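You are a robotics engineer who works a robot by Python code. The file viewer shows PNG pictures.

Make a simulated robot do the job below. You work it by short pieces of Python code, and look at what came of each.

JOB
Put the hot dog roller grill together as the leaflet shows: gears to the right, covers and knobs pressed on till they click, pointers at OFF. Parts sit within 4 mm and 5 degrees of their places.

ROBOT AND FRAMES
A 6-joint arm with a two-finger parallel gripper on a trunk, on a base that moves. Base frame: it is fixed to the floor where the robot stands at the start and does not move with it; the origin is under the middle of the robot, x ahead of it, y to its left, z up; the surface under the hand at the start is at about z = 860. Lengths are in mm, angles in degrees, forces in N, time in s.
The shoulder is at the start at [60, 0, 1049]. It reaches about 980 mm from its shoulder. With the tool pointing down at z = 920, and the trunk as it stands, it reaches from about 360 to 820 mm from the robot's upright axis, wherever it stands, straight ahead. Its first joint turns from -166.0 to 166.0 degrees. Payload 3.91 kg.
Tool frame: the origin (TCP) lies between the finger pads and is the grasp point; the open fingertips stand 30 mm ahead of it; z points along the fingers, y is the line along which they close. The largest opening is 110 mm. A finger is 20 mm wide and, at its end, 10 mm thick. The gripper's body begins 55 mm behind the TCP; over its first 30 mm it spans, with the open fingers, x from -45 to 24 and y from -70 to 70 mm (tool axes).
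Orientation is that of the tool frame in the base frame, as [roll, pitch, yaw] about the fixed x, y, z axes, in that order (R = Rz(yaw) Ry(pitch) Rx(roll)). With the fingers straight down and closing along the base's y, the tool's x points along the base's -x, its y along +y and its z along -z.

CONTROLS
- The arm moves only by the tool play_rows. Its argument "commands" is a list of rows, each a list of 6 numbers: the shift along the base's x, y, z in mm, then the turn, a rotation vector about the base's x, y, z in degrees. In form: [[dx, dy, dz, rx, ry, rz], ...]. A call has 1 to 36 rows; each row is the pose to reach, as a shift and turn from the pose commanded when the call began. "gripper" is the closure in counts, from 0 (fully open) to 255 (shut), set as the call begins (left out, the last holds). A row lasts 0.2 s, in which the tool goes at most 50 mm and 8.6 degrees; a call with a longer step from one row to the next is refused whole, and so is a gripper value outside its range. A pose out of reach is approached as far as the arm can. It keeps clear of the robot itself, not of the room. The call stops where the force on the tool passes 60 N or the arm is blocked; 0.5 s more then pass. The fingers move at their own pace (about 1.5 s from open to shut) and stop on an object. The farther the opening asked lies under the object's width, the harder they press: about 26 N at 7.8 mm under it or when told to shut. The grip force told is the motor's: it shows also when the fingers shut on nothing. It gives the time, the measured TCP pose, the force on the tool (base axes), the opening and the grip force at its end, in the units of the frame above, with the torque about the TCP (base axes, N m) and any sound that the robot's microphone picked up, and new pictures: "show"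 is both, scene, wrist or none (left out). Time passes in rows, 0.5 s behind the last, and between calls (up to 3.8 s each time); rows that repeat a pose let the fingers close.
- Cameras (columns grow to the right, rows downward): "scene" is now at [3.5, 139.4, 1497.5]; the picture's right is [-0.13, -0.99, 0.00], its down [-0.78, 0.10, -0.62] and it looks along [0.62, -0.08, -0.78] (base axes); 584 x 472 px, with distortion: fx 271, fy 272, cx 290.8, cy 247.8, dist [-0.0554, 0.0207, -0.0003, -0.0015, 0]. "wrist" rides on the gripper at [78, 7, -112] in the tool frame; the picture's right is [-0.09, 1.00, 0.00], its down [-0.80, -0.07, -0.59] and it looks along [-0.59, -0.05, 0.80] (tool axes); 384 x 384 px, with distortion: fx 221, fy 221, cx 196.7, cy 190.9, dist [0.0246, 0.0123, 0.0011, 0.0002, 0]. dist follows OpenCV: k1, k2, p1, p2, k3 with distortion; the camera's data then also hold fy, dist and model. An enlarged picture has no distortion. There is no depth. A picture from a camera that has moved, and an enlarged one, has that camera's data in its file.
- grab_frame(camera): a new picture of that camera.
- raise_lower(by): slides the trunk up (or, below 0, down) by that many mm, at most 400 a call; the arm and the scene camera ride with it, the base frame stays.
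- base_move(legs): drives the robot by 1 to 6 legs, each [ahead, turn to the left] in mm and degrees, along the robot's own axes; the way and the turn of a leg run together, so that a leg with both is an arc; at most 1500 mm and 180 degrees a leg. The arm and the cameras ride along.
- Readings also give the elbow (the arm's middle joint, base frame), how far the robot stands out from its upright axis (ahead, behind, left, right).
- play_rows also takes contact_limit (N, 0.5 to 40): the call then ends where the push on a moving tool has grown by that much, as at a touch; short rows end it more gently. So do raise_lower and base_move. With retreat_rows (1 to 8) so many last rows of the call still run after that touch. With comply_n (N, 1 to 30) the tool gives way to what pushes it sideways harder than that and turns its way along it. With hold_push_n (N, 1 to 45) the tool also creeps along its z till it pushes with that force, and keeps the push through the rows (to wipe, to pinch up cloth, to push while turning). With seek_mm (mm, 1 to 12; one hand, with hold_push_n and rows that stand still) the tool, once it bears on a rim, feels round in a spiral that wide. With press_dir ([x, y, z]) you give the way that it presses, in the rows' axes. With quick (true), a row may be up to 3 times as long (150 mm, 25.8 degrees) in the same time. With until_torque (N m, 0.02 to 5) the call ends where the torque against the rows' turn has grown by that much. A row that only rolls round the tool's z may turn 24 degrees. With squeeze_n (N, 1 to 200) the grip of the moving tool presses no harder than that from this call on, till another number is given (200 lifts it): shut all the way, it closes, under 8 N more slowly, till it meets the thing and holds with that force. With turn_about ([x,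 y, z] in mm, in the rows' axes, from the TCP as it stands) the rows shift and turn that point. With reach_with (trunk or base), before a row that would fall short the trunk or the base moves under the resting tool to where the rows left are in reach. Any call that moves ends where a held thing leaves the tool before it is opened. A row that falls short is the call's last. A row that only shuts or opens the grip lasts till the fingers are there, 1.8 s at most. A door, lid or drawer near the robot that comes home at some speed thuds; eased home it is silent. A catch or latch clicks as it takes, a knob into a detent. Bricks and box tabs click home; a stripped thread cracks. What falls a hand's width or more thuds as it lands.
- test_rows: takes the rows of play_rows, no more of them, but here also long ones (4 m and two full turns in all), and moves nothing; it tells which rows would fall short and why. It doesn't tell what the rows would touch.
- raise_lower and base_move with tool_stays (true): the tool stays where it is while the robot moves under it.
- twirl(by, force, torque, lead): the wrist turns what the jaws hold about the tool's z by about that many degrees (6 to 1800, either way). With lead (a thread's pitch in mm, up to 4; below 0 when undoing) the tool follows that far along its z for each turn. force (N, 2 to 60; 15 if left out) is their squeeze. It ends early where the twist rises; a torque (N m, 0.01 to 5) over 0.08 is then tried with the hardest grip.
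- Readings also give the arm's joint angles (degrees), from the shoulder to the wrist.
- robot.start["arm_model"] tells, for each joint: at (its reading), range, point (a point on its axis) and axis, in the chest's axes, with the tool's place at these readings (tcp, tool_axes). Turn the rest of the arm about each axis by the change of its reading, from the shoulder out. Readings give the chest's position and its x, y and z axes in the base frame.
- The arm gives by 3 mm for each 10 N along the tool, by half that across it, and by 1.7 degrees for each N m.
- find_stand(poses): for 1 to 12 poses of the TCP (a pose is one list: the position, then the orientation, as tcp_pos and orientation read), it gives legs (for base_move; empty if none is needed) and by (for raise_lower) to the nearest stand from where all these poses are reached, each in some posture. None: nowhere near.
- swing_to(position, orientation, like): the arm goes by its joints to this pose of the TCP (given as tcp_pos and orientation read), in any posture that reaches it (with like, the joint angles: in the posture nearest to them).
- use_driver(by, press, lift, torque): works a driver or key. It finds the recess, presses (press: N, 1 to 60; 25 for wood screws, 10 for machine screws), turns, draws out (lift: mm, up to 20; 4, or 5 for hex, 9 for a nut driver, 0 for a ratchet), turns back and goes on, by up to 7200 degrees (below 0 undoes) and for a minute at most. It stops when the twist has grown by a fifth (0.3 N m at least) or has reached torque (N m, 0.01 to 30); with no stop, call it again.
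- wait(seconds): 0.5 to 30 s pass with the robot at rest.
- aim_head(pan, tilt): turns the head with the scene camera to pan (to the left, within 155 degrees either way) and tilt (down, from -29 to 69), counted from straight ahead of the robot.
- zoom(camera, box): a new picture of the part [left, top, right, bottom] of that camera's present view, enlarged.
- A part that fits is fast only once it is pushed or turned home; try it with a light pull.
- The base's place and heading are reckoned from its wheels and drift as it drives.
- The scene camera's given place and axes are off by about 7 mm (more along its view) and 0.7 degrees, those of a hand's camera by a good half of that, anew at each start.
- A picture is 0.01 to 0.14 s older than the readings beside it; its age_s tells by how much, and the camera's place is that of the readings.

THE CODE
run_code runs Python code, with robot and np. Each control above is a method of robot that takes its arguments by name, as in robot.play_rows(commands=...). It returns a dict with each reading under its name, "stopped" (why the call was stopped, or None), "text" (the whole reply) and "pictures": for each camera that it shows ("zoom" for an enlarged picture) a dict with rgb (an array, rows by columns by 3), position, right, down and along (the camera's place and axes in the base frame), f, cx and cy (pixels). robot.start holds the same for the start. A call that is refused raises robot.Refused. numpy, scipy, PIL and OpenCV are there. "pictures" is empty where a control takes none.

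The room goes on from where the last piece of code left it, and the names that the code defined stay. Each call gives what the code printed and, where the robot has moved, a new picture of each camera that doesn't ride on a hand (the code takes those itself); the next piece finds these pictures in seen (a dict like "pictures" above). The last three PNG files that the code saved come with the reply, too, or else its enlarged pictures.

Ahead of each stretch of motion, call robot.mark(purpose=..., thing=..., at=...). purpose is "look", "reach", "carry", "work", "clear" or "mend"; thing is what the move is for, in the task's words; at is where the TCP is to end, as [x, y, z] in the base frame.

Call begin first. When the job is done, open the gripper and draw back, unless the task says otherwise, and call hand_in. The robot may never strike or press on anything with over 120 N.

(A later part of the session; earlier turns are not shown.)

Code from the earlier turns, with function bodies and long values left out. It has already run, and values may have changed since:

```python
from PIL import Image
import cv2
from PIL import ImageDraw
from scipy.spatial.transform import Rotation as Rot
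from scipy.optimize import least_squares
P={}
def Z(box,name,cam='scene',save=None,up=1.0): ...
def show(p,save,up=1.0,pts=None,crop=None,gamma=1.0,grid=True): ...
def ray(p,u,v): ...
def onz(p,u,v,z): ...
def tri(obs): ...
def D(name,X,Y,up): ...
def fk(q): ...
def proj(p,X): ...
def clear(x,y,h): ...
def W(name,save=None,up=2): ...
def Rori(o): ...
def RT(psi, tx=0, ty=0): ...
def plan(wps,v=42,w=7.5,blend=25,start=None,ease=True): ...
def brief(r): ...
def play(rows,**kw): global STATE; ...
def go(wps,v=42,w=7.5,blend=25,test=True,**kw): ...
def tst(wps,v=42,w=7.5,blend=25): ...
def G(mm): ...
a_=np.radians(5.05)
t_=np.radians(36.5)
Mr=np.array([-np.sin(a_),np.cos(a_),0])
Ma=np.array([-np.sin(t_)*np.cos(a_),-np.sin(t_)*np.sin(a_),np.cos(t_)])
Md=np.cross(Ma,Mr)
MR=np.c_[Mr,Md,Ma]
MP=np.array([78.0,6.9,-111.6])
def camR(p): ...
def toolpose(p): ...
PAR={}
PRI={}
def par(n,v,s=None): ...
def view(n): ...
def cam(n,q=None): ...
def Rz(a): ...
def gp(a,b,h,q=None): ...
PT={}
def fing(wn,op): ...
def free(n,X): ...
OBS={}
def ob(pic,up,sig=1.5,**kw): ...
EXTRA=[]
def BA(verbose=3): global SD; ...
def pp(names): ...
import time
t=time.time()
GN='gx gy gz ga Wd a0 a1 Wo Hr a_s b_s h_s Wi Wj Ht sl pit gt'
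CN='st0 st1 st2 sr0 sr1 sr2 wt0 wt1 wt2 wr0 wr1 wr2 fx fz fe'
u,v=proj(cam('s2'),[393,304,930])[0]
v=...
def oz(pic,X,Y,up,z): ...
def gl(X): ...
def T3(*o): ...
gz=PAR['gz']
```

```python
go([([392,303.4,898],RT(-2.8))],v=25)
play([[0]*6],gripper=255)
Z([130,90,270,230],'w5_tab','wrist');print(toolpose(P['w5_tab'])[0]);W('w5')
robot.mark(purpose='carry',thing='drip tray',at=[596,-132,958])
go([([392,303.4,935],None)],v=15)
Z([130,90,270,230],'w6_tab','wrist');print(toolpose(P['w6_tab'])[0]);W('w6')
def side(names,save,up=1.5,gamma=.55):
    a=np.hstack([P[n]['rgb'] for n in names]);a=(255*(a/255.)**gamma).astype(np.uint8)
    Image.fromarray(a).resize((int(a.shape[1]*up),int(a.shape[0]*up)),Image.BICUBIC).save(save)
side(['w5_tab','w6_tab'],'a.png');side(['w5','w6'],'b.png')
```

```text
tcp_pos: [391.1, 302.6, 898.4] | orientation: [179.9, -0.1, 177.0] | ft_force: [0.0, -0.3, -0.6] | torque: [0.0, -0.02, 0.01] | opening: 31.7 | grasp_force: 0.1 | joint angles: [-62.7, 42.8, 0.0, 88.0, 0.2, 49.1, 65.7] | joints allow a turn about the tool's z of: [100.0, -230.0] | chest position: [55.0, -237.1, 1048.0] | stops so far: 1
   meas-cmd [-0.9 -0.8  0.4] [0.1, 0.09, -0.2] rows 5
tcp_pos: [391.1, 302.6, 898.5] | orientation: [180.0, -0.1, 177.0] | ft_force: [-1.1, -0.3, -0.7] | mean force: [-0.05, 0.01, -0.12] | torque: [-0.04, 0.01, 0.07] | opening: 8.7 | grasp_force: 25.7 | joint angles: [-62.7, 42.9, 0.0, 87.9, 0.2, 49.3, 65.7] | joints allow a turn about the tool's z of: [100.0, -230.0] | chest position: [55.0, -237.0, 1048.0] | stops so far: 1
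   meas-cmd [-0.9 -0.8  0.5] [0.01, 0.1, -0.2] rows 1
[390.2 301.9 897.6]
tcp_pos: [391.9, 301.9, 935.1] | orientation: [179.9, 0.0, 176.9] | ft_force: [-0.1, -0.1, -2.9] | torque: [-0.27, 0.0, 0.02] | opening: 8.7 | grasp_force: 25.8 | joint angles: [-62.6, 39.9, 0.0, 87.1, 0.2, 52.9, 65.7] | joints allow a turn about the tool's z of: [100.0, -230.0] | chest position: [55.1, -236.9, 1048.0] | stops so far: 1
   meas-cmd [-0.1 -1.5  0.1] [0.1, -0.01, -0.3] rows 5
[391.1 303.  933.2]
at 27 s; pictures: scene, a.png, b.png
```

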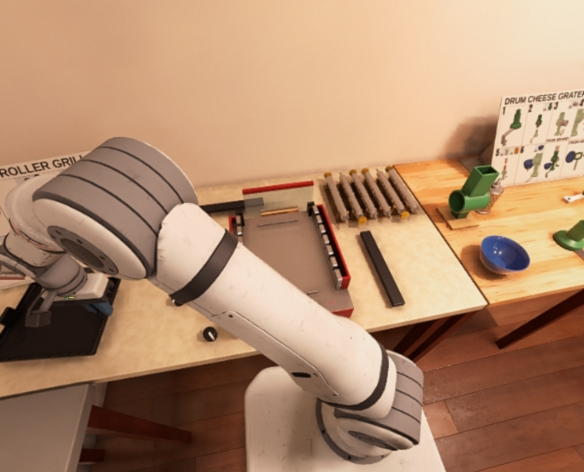

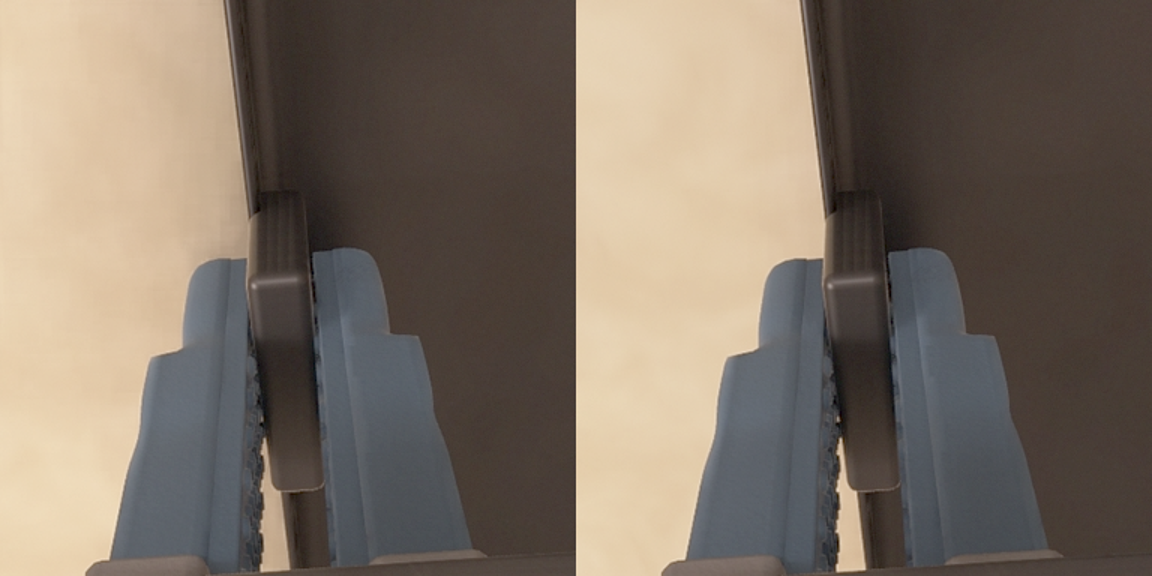

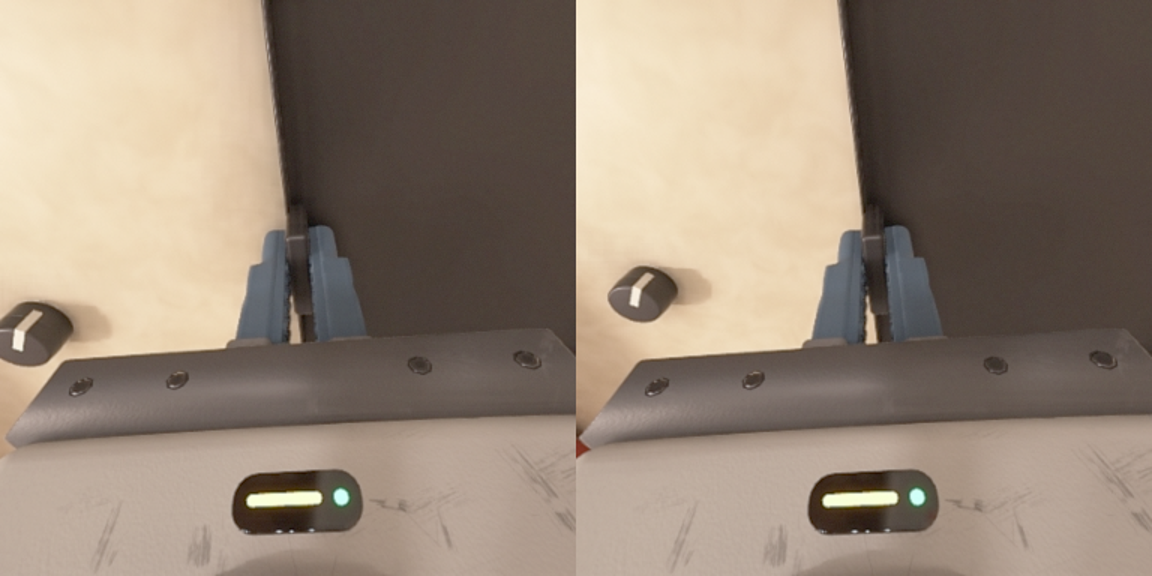

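```python
def intool(pic,X,Y,up,z):
    t,R=toolpose(P[pic]);q={k:v for k,v in PAR.items() if not k.startswith(view(pic))}
    o,d=ray(cam(pic,q),X/up-.5,Y/up-.5);o=R.T@(o-t);d=R.T@d;return o+d*(z-o[2])/d[2]
for xy in[(251,279),(311,275),(273,491),(324,488)]:print(intool('w5_tab',*xy,1.5,2.7))
print(intool('w5',261,0,1.5,27),intool('w5_tab',289,565,1.5,27))
ga=PAR['ga'];T=gp(286.5,0,0);print(T)
wp=[([400,285,1030],RT(2)),([T[0],T[1]+30,1035],RT(90+ga)),([T[0],T[1],1016],RT(90+ga))]
tst(wp)
go(wp,blend=50)
W('w7');show(P['w7'],'a.png',2.5,gamma=.6)
Z([222,185,362,300],'s7_g');show(P['s7_g'],'b.png',2,gamma=.6)
```

```text
[20.1 -3.6  2.7]
[19.9  4.6  2.7]
[-18.6  -4.2   2.7]
[-18.7   4.1   2.7]
[89.2 -4.7 27. ] [-60.5  -4.7  27. ]
[ 595.7 -131.7  919.1]
every row is in reach
tcp_pos: [595.2, -131.8, 1014.0] | orientation: [-179.6, 0.4, -87.4] | ft_force: [-0.4, -0.2, -2.8] | torque: [0.0, -0.24, 0.02] | opening: 8.7 | grasp_force: 25.2 | joint angles: [-11.9, 19.9, 0.0, 107.0, 0.3, 52.6, -80.8] | joints allow a turn about the tool's z of: [250.0, -90.0] | chest position: [55.0, -237.1, 1048.0] | stops so far: 1
   meas-cmd [-0.5 -0.1 -2. ] [0.42, -0.38, -0.12] rows 17
at 31 s; pictures: scene, a.png, b.png
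```

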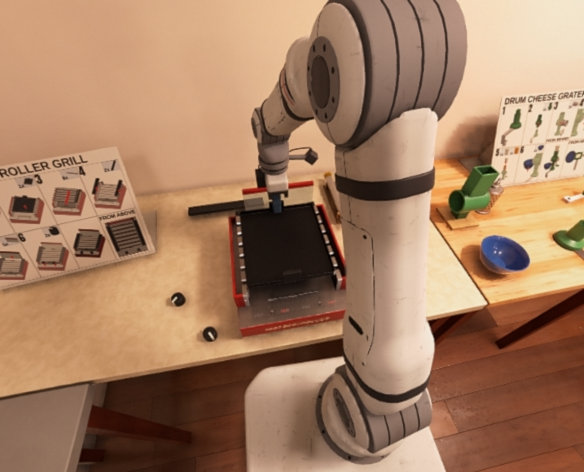

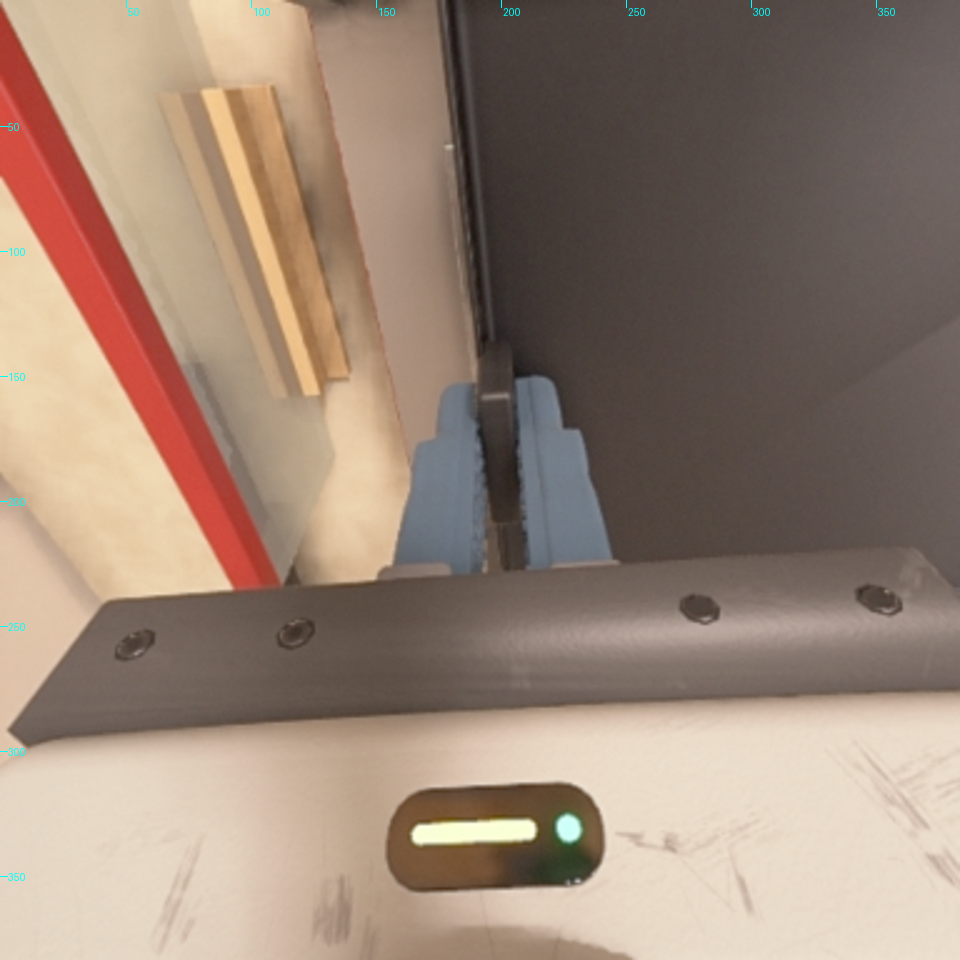

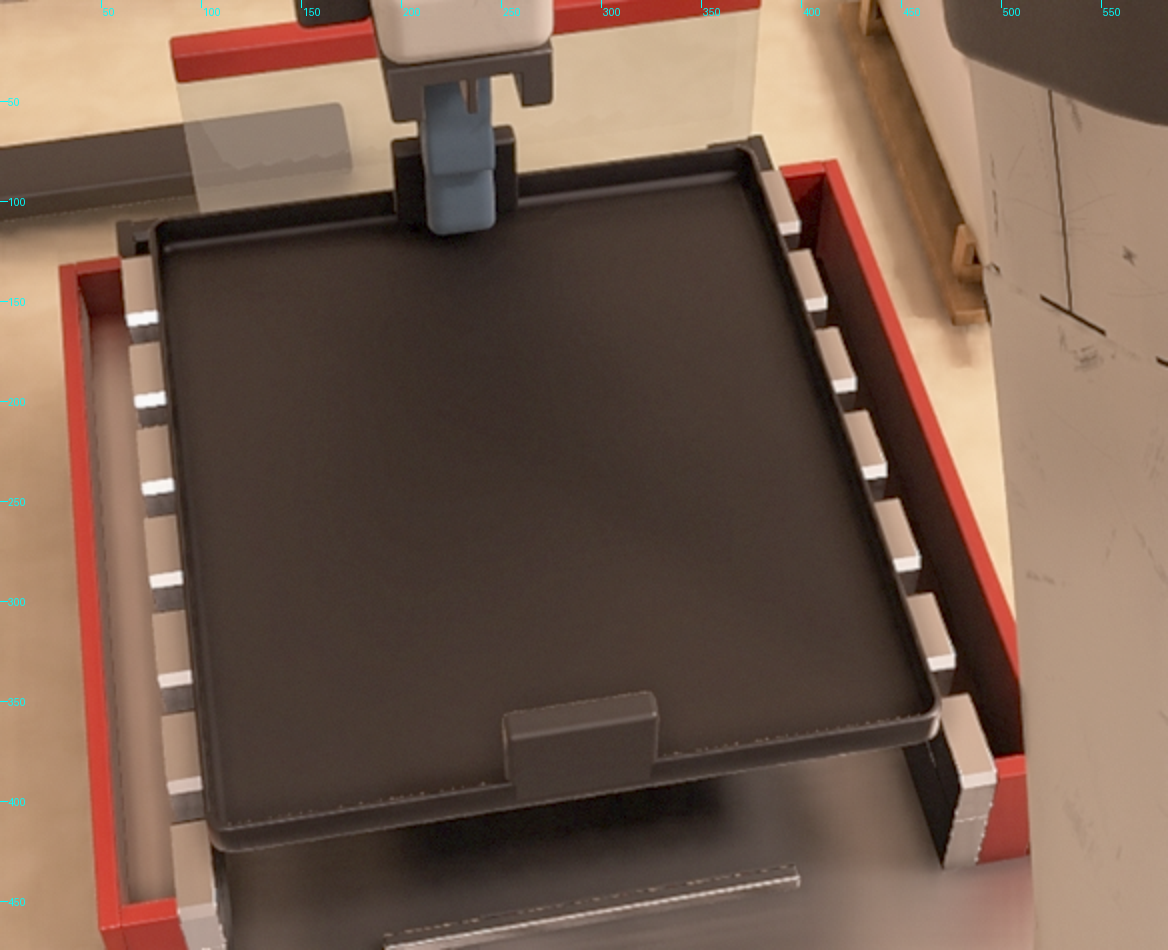

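```python
for k in list(PRI):
    if k[0]=='w' and k[1].isdigit(): PRI[k]=(0,.6 if k[-2]=='t' else .09)
def ob(pic,up,sig=1.5,**kw):
    v=view(pic)
    if v+'t0' not in PAR:
        for i in range(3): par(f'{v}t{i}',0,.6 if v[0]=='w' else .25);par(f'{v}r{i}',0,.09 if v[0]=='w' else .04)
    for n,(X,Y) in kw.items():
        if n not in PT: free(n,onz(cam(pic),X/up-.5,Y/up-.5,890))
        OBS.setdefault(pic,{})[n]=(X/up-.5,Y/up-.5,sig/up,up)
ob('s7_g',2,wLBt=(59,266),wRBt=(835,159),wLt=(101,929))
BA(5);pp(GN)
print(toolpose(P['w7'])[0])
print('back tab',gl(oz('s7_g',392,143,2,1011.5)),gl(oz('s7_g',515,129,2,1011.5)))
for z in(1011,1008,1005):print('front tab',gl(oz('s7_g',505,733,2,z)),gl(oz('s7_g',658,709,2,z)))
print('rim L',gl(oz('s7_g',156,260,2,987)),gl(oz('s7_g',206,800,2,985)),'rim R',gl(oz('s7_g',768,195,2,987)),gl(oz('s7_g',935,682,2,985)))
Z([140,0,240,100],'w7_rib','wrist');show(P['w7_rib'],'a.png',2.5,gamma=.6,pts=proj(cam('w7_rib'),[gp(294,-60,5),gp(298,-60,5)]))
Z([0,0,170,250],'w7_sh','wrist')
```

```text
cost 164 406
w_front {'FL': [5.1, 0.9]}
w2_cov2 {'FR': [5.5, 0.5]}
gx=309.43±0.47, gy=-145.41±0.17, gz=919.44±0.82, ga=2.76±0.05, Wd=131.53±0.19, a0=51.23±0.16, a1=299.62±0.41, Wo=132.28±0.13, Hr=47.80±0.29, a_s=23.06±0.17, b_s=55.13±0.09, h_s=10.85±0.36, Wi=102.24±0.10, Wj=111.91±0.11, Ht=47.72±0.32, sl=86.10±0.21, pit=36.02±0.05, gt=6.99±0.05
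[ 595.3 -132.3 1014.7]
back tab [288.1  19.7  92.1] [287.  -19.7  92.1]
front tab [62.7 21.3 91.6] [ 62.4 -18.5  91.6]
front tab [64.7 21.1 88.6] [ 64.4 -19.   88.6]
front tab [66.6 20.9 85.6] [ 66.3 -19.5  85.6]
rim L [275.7  99.   67.6] [ 73.9 100.3  65.6] rim R [266.8 -99.1  67.6] [ 73.4 -98.7  65.6]
at 31 s; pictures: a.png
```

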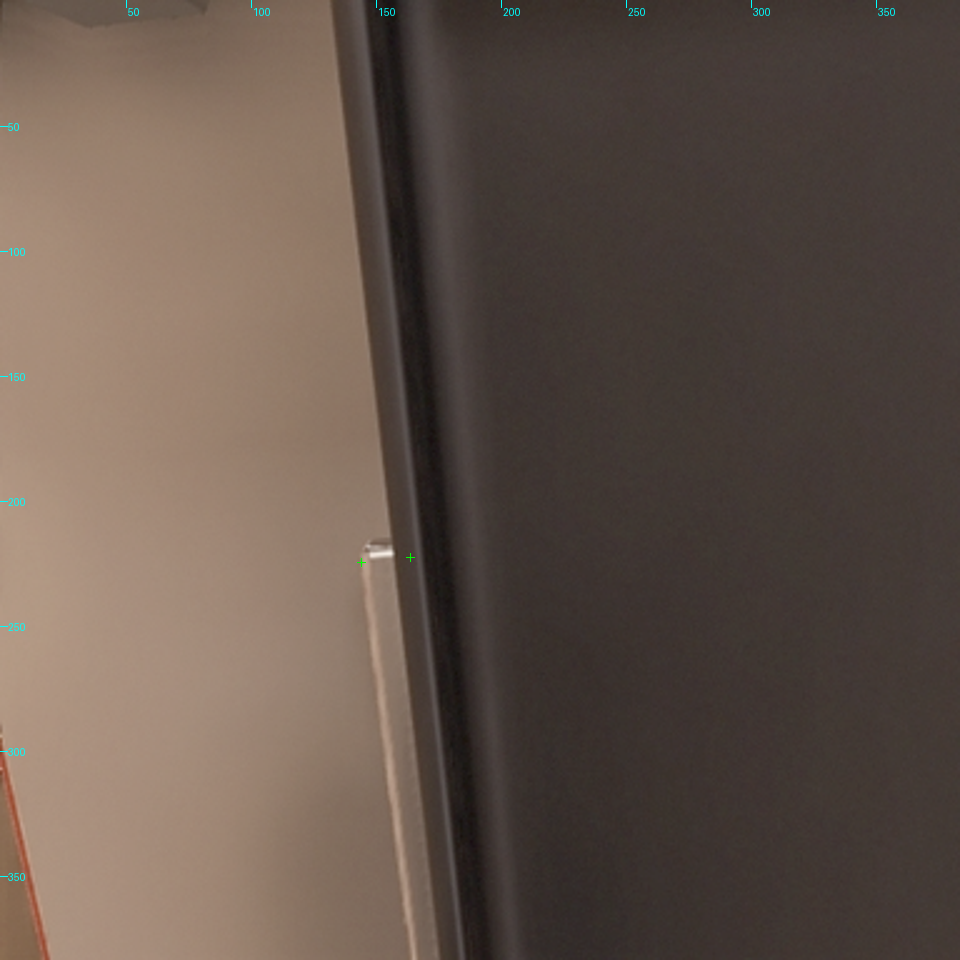

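```python
ga=PAR['ga'];T=gp(286.7,0.2,0)
R_=Rot.from_euler('xy',[-.3,.4],degrees=True)*RT(90+ga+.15)
rows=plan([([T[0],T[1],1008],R_),([T[0],T[1],956],R_)],v=5,blend=3)
play(rows,contact_limit=6)
Z([222,185,362,320],'s8_g');show(P['s8_g'],'b.png',2,gamma=.6)
W('w8');show(P['w8'],'a.png',2,gamma=.6)
```

```text
tcp_pos: [595.9, -131.5, 958.4] | orientation: [179.8, -0.3, -87.4] | ft_force: [1.3, 0.2, 3.1] | torque: [0.15, -0.28, 0.08] | opening: 8.7 | grasp_force: 26.2 | joint angles: [-12.2, 24.9, 0.0, 109.6, -0.4, 45.8, -80.1] | joints allow a turn about the tool's z of: [250.0, -90.0] | chest position: [54.9, -237.2, 1048.1] | stops so far: 1
   meas-cmd [ 0.1 -0.1  2.4] [-0.01, -0.22, -0.31] rows 15
at 34 s; pictures: scene, b.png, a.png
```

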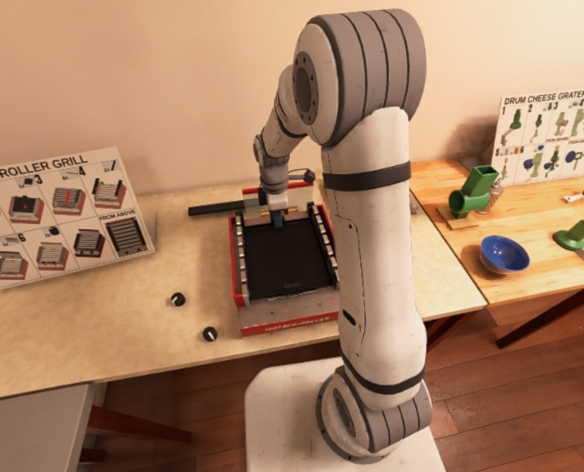

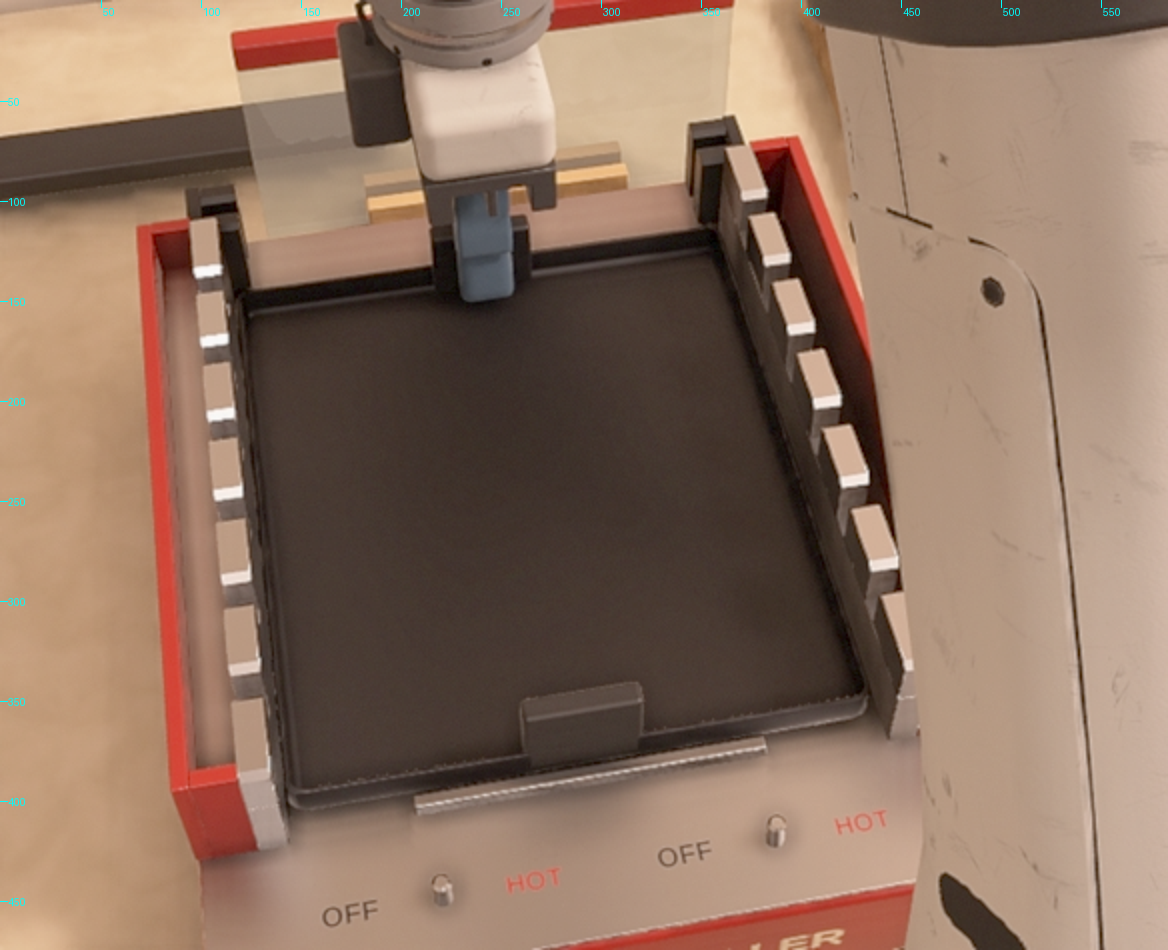

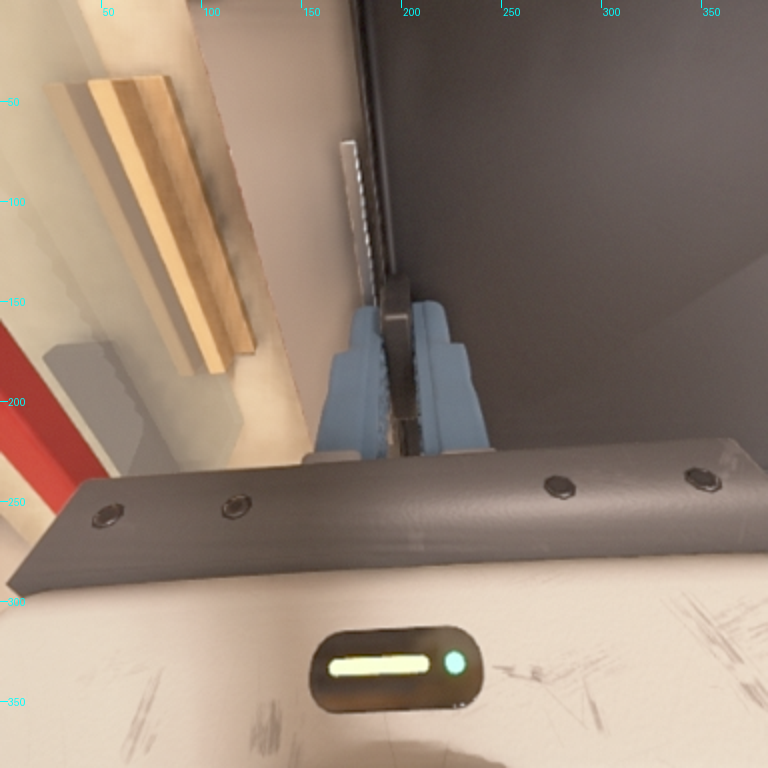

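```python
ob('s2_rol',2,e1=(328,706),e3=(643,665),e4=(799,644),e6=(1105,606),e2=(489,685),e5=(956,626))
ob('s1_rol',2,e1=(516,781),e3=(747,607),e4=(853,528),e6=(1050,379),e2=(636,690),e5=(956,450))
ob('w2_rol',2.5,e1=(807,404),e3=(544,428),e4=(414,440),e6=(162,463),e2=(672,419),e5=(285,455))
ob('w3_rol',2.5,e1=(708,561),e2=(556,574),e3=(415,587),e4=(271,601),e5=(126,615))
BA(5)
for i in range(1,7):print(i,PT[f'r{i}'](PAR),PT[f'e{i}'](PAR))
zr=np.mean([PT[f'{c}{i}'](PAR)[2] for i in range(1,7) for c in 're']);print(zr)
print('far tips',oz('s2_rol',277,213,2,zr),oz('s1_rol',213,392,2,zr),oz('s2_rol',681,169,2,zr),oz('s1_rol',534,195,2,zr))
print('far body',[oz('s2_rol',*xy,2,zr) for xy in[(156,273),(298,257),(434,241),(571,225),(709,210),(841,195)]])
def ob_b(pic,X,Y,up,b):
    o,d=ray(cam(pic),X/up-.5,Y/up-.5);o=gl(o);d=Rz(-PAR['ga'])@d;return o+d*(b-o[1])/d[1]
print('slot floor',ob_b('w3_FR',338,624,2.5,-102.2),ob_b('w3_FR',353,670,2.5,-102.2),ob_b('s_front',893,225,2,-102.2),ob_b('s0_gBR',666,856,2,-102.2))
def oa(pic,X,Y,up,a):
    o,d=ray(cam(pic),X/up-.5,Y/up-.5);o=gl(o);d=Rz(-PAR['ga'])@d;return o+d*(a-o[0])/d[0]
print('seam',oa('s2_gF',172,494,2,PAR['a0']),oa('s2_gF',992,353,2,PAR['a0']))
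def over(pic,save,lines,up=2,gamma=1,q=None):
    p=cam(pic,q);a=(255*(p['rgb']/255.)**gamma).astype(np.uint8);im=Image.fromarray(a);im=im.resize((int(im.size[0]*up),int(im.size[1]*up)),Image.BICUBIC);d=ImageDraw.Draw(im)
    for L in lines:
        uv=(proj(p,np.array(L))+.5)*up;d.line([tuple(x) for x in uv],fill=(0,255,0))
    im.save(save)
def circ(c,ax,r):
    ax=np.array(ax,float);u=np.cross(ax,[0,0,1.]) if abs(ax[2])<.9 else np.cross(ax,[1.,0,0]);u/=np.linalg.norm(u);v=np.cross(ax,u)
    return [c+r*(np.cos(t)*u+np.sin(t)*v) for t in np.linspace(0,2*np.pi,40)]
def roller(c,ax,hb=100,hl=124,r=13):
    return [circ(c+ax*s*hb,ax,r) for s in(1,-1)]+[circ(c+ax*s*hl,ax,4) for s in(1,-1)]
L=[]
ax=Rz(1.3)[:,0]
for i in range(1,7): L+=roller(PT[f'r{i}'](PAR)+124*ax,ax)
over('s2_rol','a.png',L);over('s1_rol','b.png',L)
```

```text
cost 179 452
w_front {'FL': [5.1, 0.9]}
w2_cov2 {'FR': [5.7, 0.7]}
1 [ 601.7 -344.3  887.7] [ 627.  -343.2  888.3]
2 [ 602.8 -392.3  888. ] [ 628.4 -391.3  888.3]
3 [ 603.7 -438.5  888. ] [ 629.6 -437.6  887.9]
4 [ 605.1 -485.4  887.8] [ 631.1 -484.9  887.8]
5 [ 606.4 -533.7  887.7] [ 632.1 -532.8  888.3]
6 [ 607.7 -579.8  888. ] [ 632.7 -578.6  888.4]
888.0158680486257
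far tips [ 853.4 -386.4  888. ] [ 852.3 -385.9  888. ] [ 856.8 -527.6  888. ] [ 854.9 -527.1  888. ]
far body [array([ 828. , -339.2,  888. ]), array([ 829.3, -387.3,  888. ]), array([ 830.9, -433.9,  888. ]), array([ 832.5, -481.2,  888. ]), array([ 833.5, -529.2,  888. ]), array([ 834.8, -575.6,  888. ])]
slot floor [  82.1 -102.2   27.6] [  90.8 -102.2   27.8] [  81.6 -102.2   29.2] [ 117.8 -102.2   28.6]
seam [ 51.2 106.3  27.3] [  51.2 -106.9   27.8]
at 34 s; pictures: a.png, b.png
```

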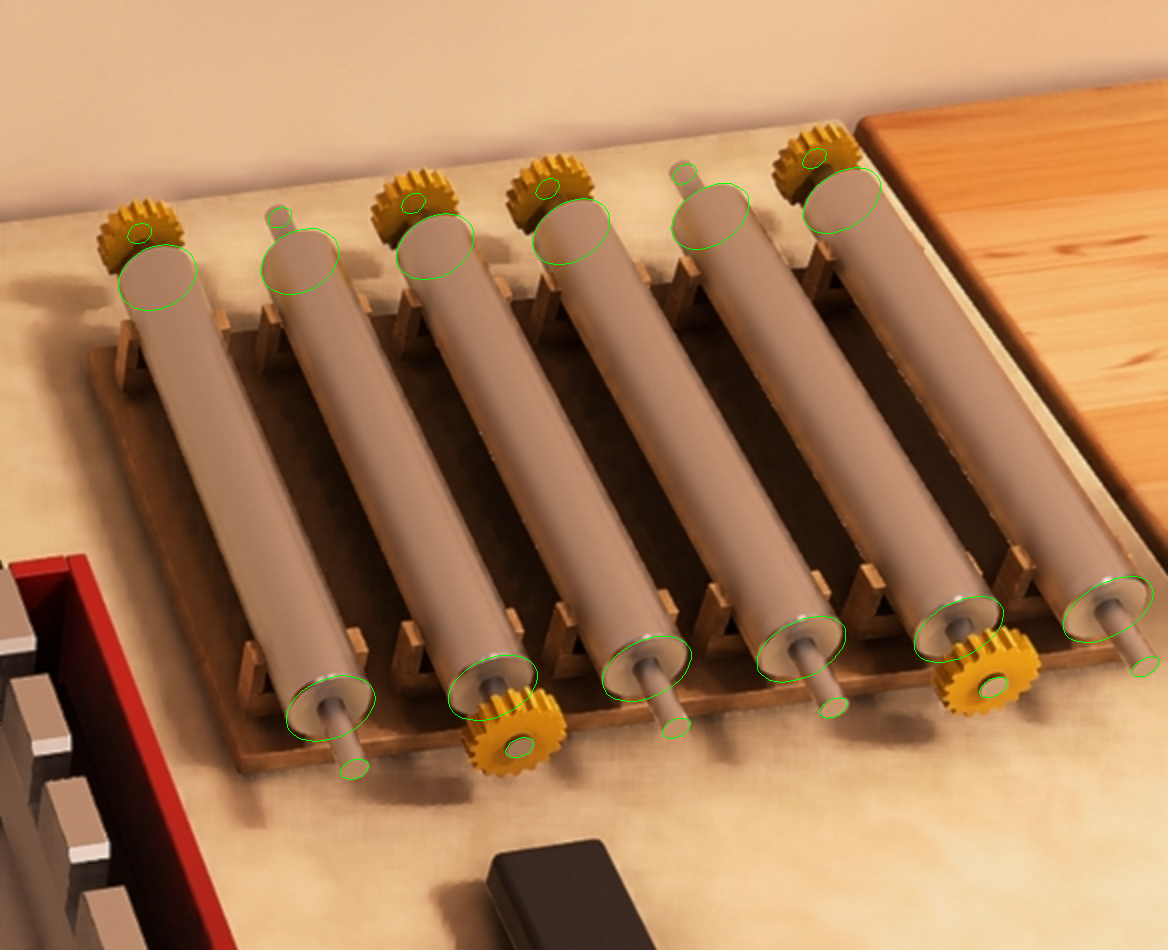

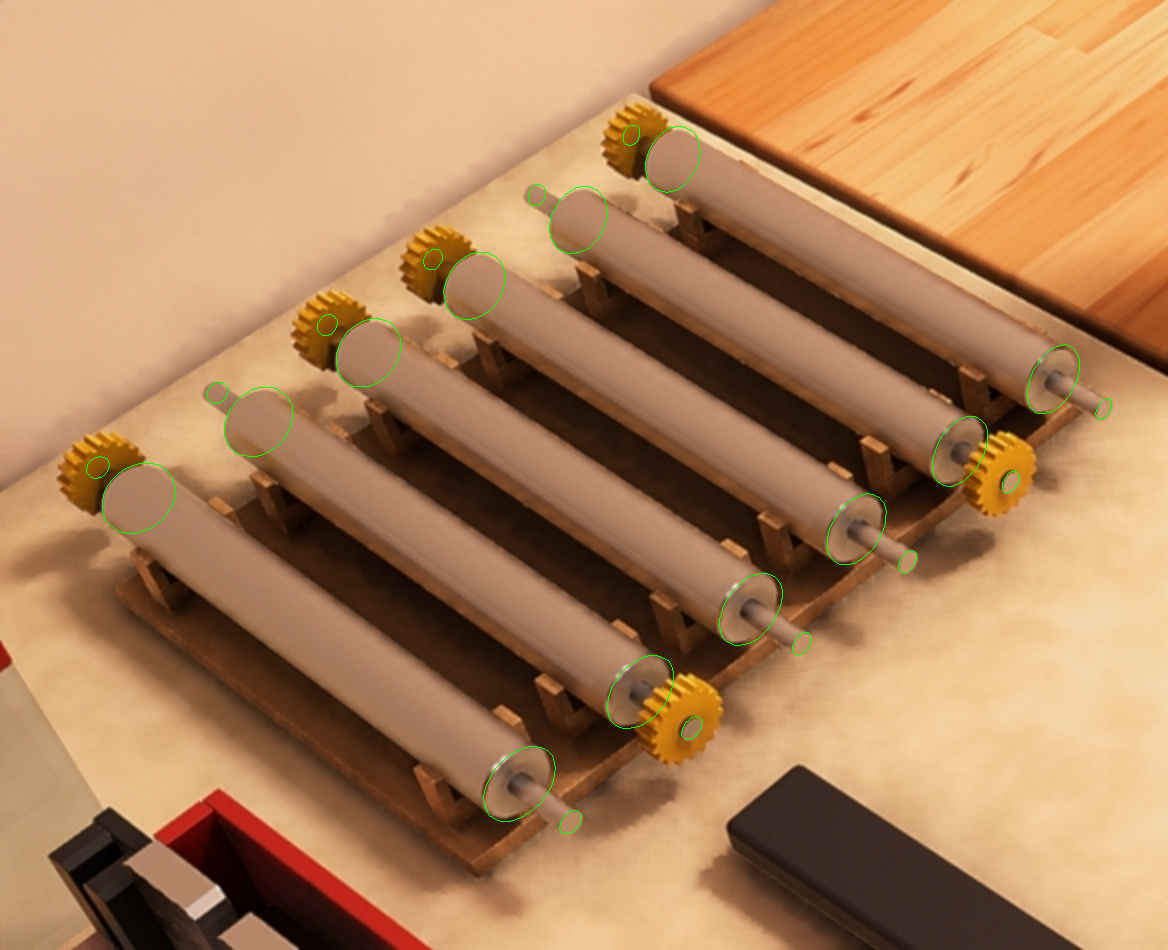

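```python
ra=1.3;ax=Rz(ra)[:,0]
def rc(i): 
    c=(PT[f'r{i}'](PAR)+125.2*ax+PT[f'e{i}'](PAR)+100*ax)/2;c[2]=888;return c
robot.mark(purpose='clear',thing='drip tray',at=[596,-132,1030])
play([[0,0,1,0,0,0]],gripper=G(36))
g=rc(1)-35*ax
robot.mark(purpose='reach',thing='roller 1',at=[g[0],g[1],913])
go([([598,-132,1035],None),([g[0]-5,g[1]+10,1025],RT(ra+10)),([g[0],g[1],965],RT(ra))],blend=40)
W('w9','a.png',2.5)
Z([90,0,250,130],'w9_e','wrist','b.png',2.5)
```

```text
tcp_pos: [595.7, -131.5, 958.0] | orientation: [179.4, -0.2, -87.4] | ft_force: [0.5, -0.3, 0.5] | torque: [0.01, 0.01, 0.01] | opening: 35.5 | grasp_force: 0.0 | joint angles: [-12.1, 25.0, 0.0, 109.5, -0.2, 46.1, -80.3] | joints allow a turn about the tool's z of: [250.0, -90.0] | chest position: [55.0, -237.1, 1048.0] | stops so far: 1
   meas-cmd [-0.1 -0.1  1. ] [0.07, 0.19, -0.31] rows 1
tcp_pos: [689.7, -342.3, 965.4] | orientation: [179.7, 0.0, -179.0] | ft_force: [0.1, 0.2, -1.0] | torque: [0.0, -0.02, 0.03] | opening: 35.5 | grasp_force: 0.1 | joint angles: [10.7, 35.3, 0.0, 90.0, 0.4, 54.8, -11.9] | joints allow a turn about the tool's z of: [180.0, -160.0] | chest position: [55.2, -237.2, 1048.0] | stops so far: 1
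   meas-cmd [-2.2 -0.3  0.4] [0.3, 0.01, -0.3] rows 16
at 39 s; pictures: scene, a.png, b.png
```

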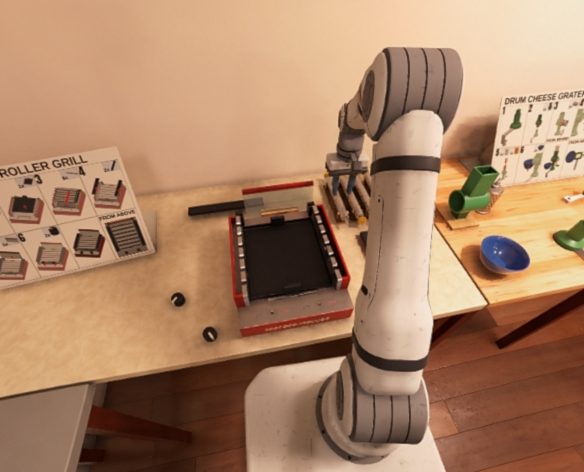

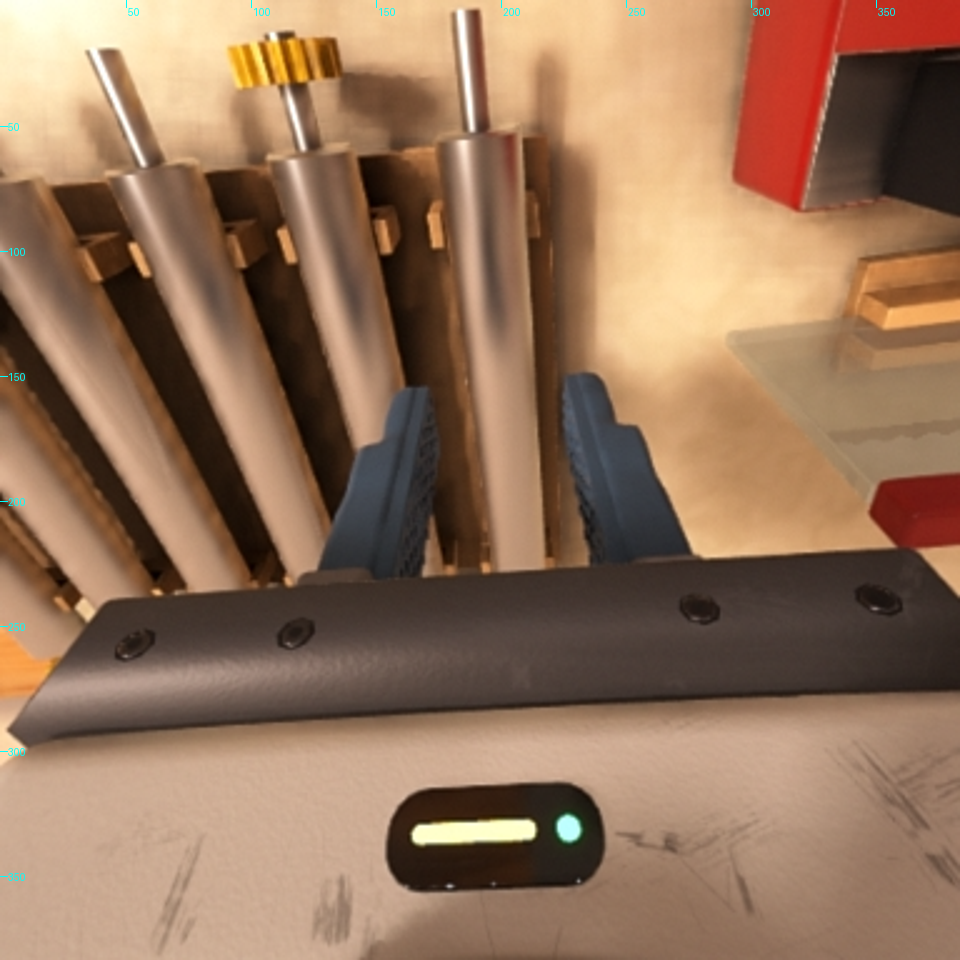

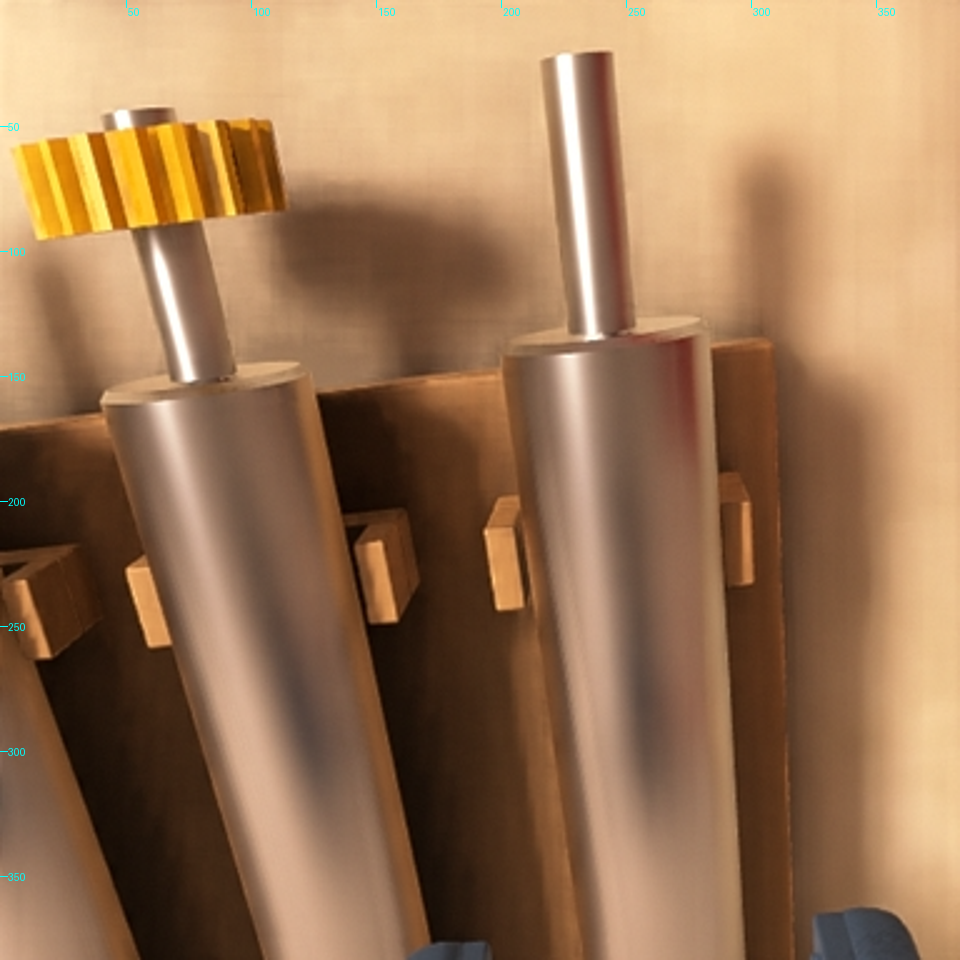

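```python
Z([270,0,384,230],'w9_sh','wrist')
print(proj(cam('w9_e'),[PT[n](PAR) for n in('r1','e1','r2','e2')])*2.5+1.25)
ob('w9_e',2.5,2,r1=(577,55),e1=(603,330),r2=(139,111),e2=(205,377))
ob('w9',2.5,r3=(103,51),e3=(151,166))
BA(5);pp(GN);pp(CN)
for i in range(1,7):print(i,PT[f'r{i}'](PAR),PT[f'e{i}'](PAR))
print(toolpose(P['w9'])[0])
c1=(oz('w9',437,141,2.5,888)+oz('w9',522,131,2.5,888))/2;c2=(oz('w9',495,560,2.5,888)+oz('w9',544,556,2.5,888))/2;print(c1,c2,np.degrees(np.arctan2(*(c2-c1)[1::-1])))
print('shield',T3(('s2_gB',888,80,2),('s0_gBR',337,61,2)),T3(('s2_gB',200,168,2),('s0_gBL',231,87,2)))
```

```text
[[569.3  69.4]
 [600.3 342.1]
 [133.2 123.2]
 [204.1 390.5]]
cost 185 464
w_front {'FL': [5.1, 1.0]}
w2_cov2 {'FR': [5.5, 0.8]}
gx=309.28±0.45, gy=-145.37±0.17, gz=919.62±0.80, ga=2.75±0.04, Wd=131.51±0.19, a0=51.23±0.16, a1=299.60±0.40, Wo=132.26±0.12, Hr=47.78±0.29, a_s=23.07±0.17, b_s=55.13±0.09, h_s=10.84±0.36, Wi=102.24±0.09, Wj=111.90±0.11, Ht=47.70±0.32, sl=86.13±0.20, pit=36.02±0.04, gt=6.99±0.05
st0=3.82±0.55, st1=2.17±0.72, st2=6.29±1.32, sr0=-0.05±0.06, sr1=-0.16±0.05, sr2=0.65±0.04, wt0=-2.25±0.35, wt1=-1.20±0.48, wt2=1.66±0.87, wr0=0.28±0.09, wr1=0.04±0.08, wr2=0.18±0.07, fx=9.88±0.11, fz=29.90±0.50, fe=1.08±0.10
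1 [ 601.2 -343.9  888.3] [ 626.3 -343.1  888.8]
2 [ 602.4 -392.   888.4] [ 627.6 -391.   889. ]
3 [ 603.6 -438.3  888.1] [ 628.8 -437.2  888.7]
4 [ 604.7 -485.1  888.2] [ 630.6 -484.6  888.3]
5 [ 606.  -533.3  888.1] [ 631.6 -532.4  888.7]
6 [ 607.1 -579.4  888.5] [ 632.1 -578.1  889. ]
[ 690.8 -341.8  963.8]
[ 627.7 -342.8  888. ] [ 795.  -338.9  888. ] 1.3506109281767322
shield (array([ 695.5, -250.9,  981.6]), [0.2, 0.2]) (array([690.2, -40.3, 978.2]), [0.2, 0.2])
at 39 s; pictures: 113_zoom.png
```

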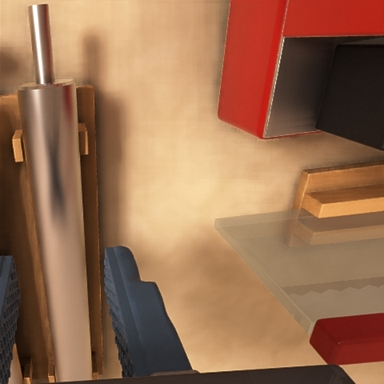

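```python
g=rc(1)-35*ax
go([([g[0]+1,g[1],913],RT(ra))],v=25)
play([[0]*6],gripper=255)
Z([110,0,290,230],'w10_r','wrist');print(toolpose(P['w10_r'])[0])
robot.mark(purpose='carry',thing='roller 1',at=list(gp(86+9,35,32+23)))
go([([g[0]+1,g[1],955],None)],v=20)
Z([110,0,290,230],'w11_r','wrist')
side(['w10_r','w11_r'],'a.png',2,1)
```

```text
tcp_pos: [690.3, -341.6, 912.3] | orientation: [179.7, 0.0, -178.9] | ft_force: [-0.7, -0.7, -0.2] | torque: [0.02, -0.02, -0.03] | opening: 35.5 | grasp_force: 0.0 | joint angles: [10.7, 39.5, 0.0, 91.8, 0.4, 48.8, -12.0] | joints allow a turn about the tool's z of: [180.0, -160.0] | chest position: [55.1, -237.1, 1048.0] | stops so far: 1
   meas-cmd [-2.   0.1 -0.7] [0.3, 0.01, -0.2] rows 5
tcp_pos: [691.4, -342.0, 914.6] | orientation: [179.7, 0.0, -178.9] | ft_force: [-0.4, -0.1, 1.2] | mean force: [0.01, -0.41, 0.11] | torque: [-0.05, 0.05, -0.01] | opening: 24.1 | grasp_force: 26.2 | joint angles: [10.7, 39.5, 0.0, 91.7, 0.4, 48.9, -11.9] | joints allow a turn about the tool's z of: [180.0, -160.0] | chest position: [55.0, -237.2, 1048.1] | stops so far: 1
   meas-cmd [-0.9 -0.3  1.6] [0.3, 0.01, -0.2] rows 1
[ 691.1 -342.5  913.4]
tcp_pos: [690.3, -343.7, 955.8] | orientation: [179.7, -0.1, -178.9] | ft_force: [-0.4, 0.1, -1.8] | torque: [0.01, 0.04, -0.03] | opening: 24.1 | grasp_force: 25.9 | joint angles: [10.8, 36.2, 0.0, 90.2, 0.4, 53.8, -12.0] | joints allow a turn about the tool's z of: [180.0, -160.0] | chest position: [55.1, -237.2, 1048.0] | stops so far: 1
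   meas-cmd [-2.  -2.   0.8] [0.3, 0.11, -0.2] rows 5
at 42 s; pictures: scene, a.png
```

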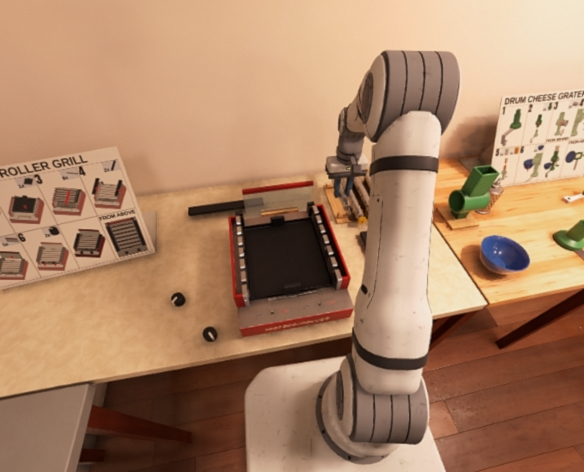

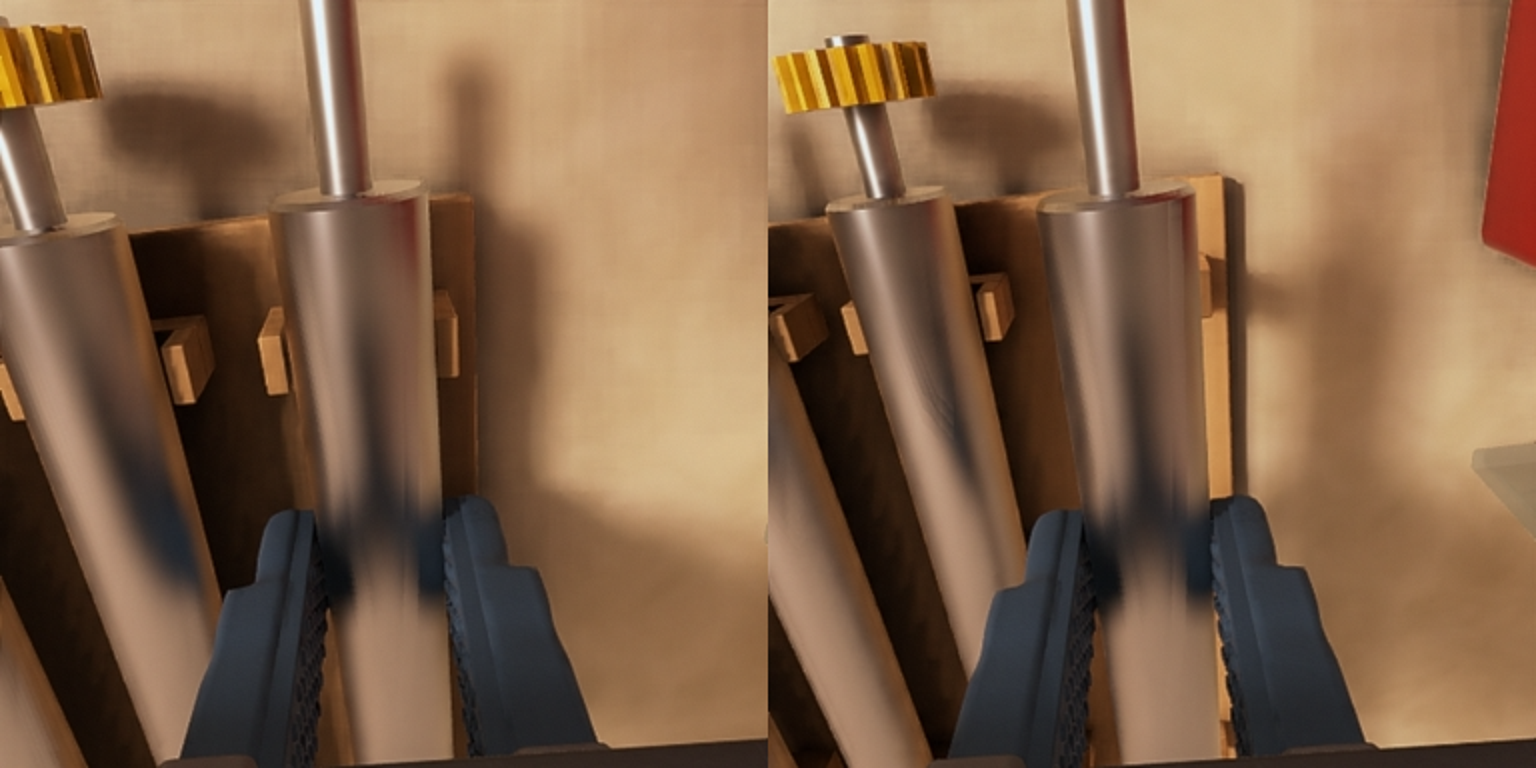

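```python
e=intool('w11_r',1117-768,194,2,25);print(e)
def rpose(slot,h,sgn,xe,lean=20,da=0,db=0,dyaw=0):
    R=Rot.from_euler('z',PAR['ga']+dyaw,degrees=True)*Rot.from_euler('y',lean,degrees=True)*RT(90*sgn)
    c=gp(PAR['sl']+slot*PAR['pit']+da,db,h)
    return c-R.apply([xe-100,0,25]),R
p,R=rpose(0,67,-1,e[0])
wp=[([g[0]-10,g[1],1040],RT(ra)),([p[0]+50,p[1]-40,1040],R),(p,R)]
tst(wp+[rpose(0,32,-1,e[0])])
go(wp,blend=45)
W('w12','a.png',2)
Z([110,0,290,180],'w12_r','wrist','b.png',2.5)
Z([222,225,362,330],'s12_g',save='c.png',up=2)
```

```text
[65.1 -0.1 25. ]
every row is in reach
tcp_pos: [401.1, -107.9, 1011.3] | orientation: [-160.3, 0.0, 92.7] | ft_force: [0.0, -0.1, -1.2] | torque: [0.04, 0.01, 0.01] | opening: 24.1 | grasp_force: 26.2 | joint angles: [-20.2, 7.8, 0.0, 127.4, 6.4, 63.7, 103.8] | joints allow a turn about the tool's z of: [60.0, -270.0] | chest position: [55.0, -237.1, 1048.0] | stops so far: 1
   meas-cmd [-1.1 -1.9  1.2] [0.01, -0.3, -0.05] rows 18
at 46 s; pictures: scene, a.png, b.png, c.png
```

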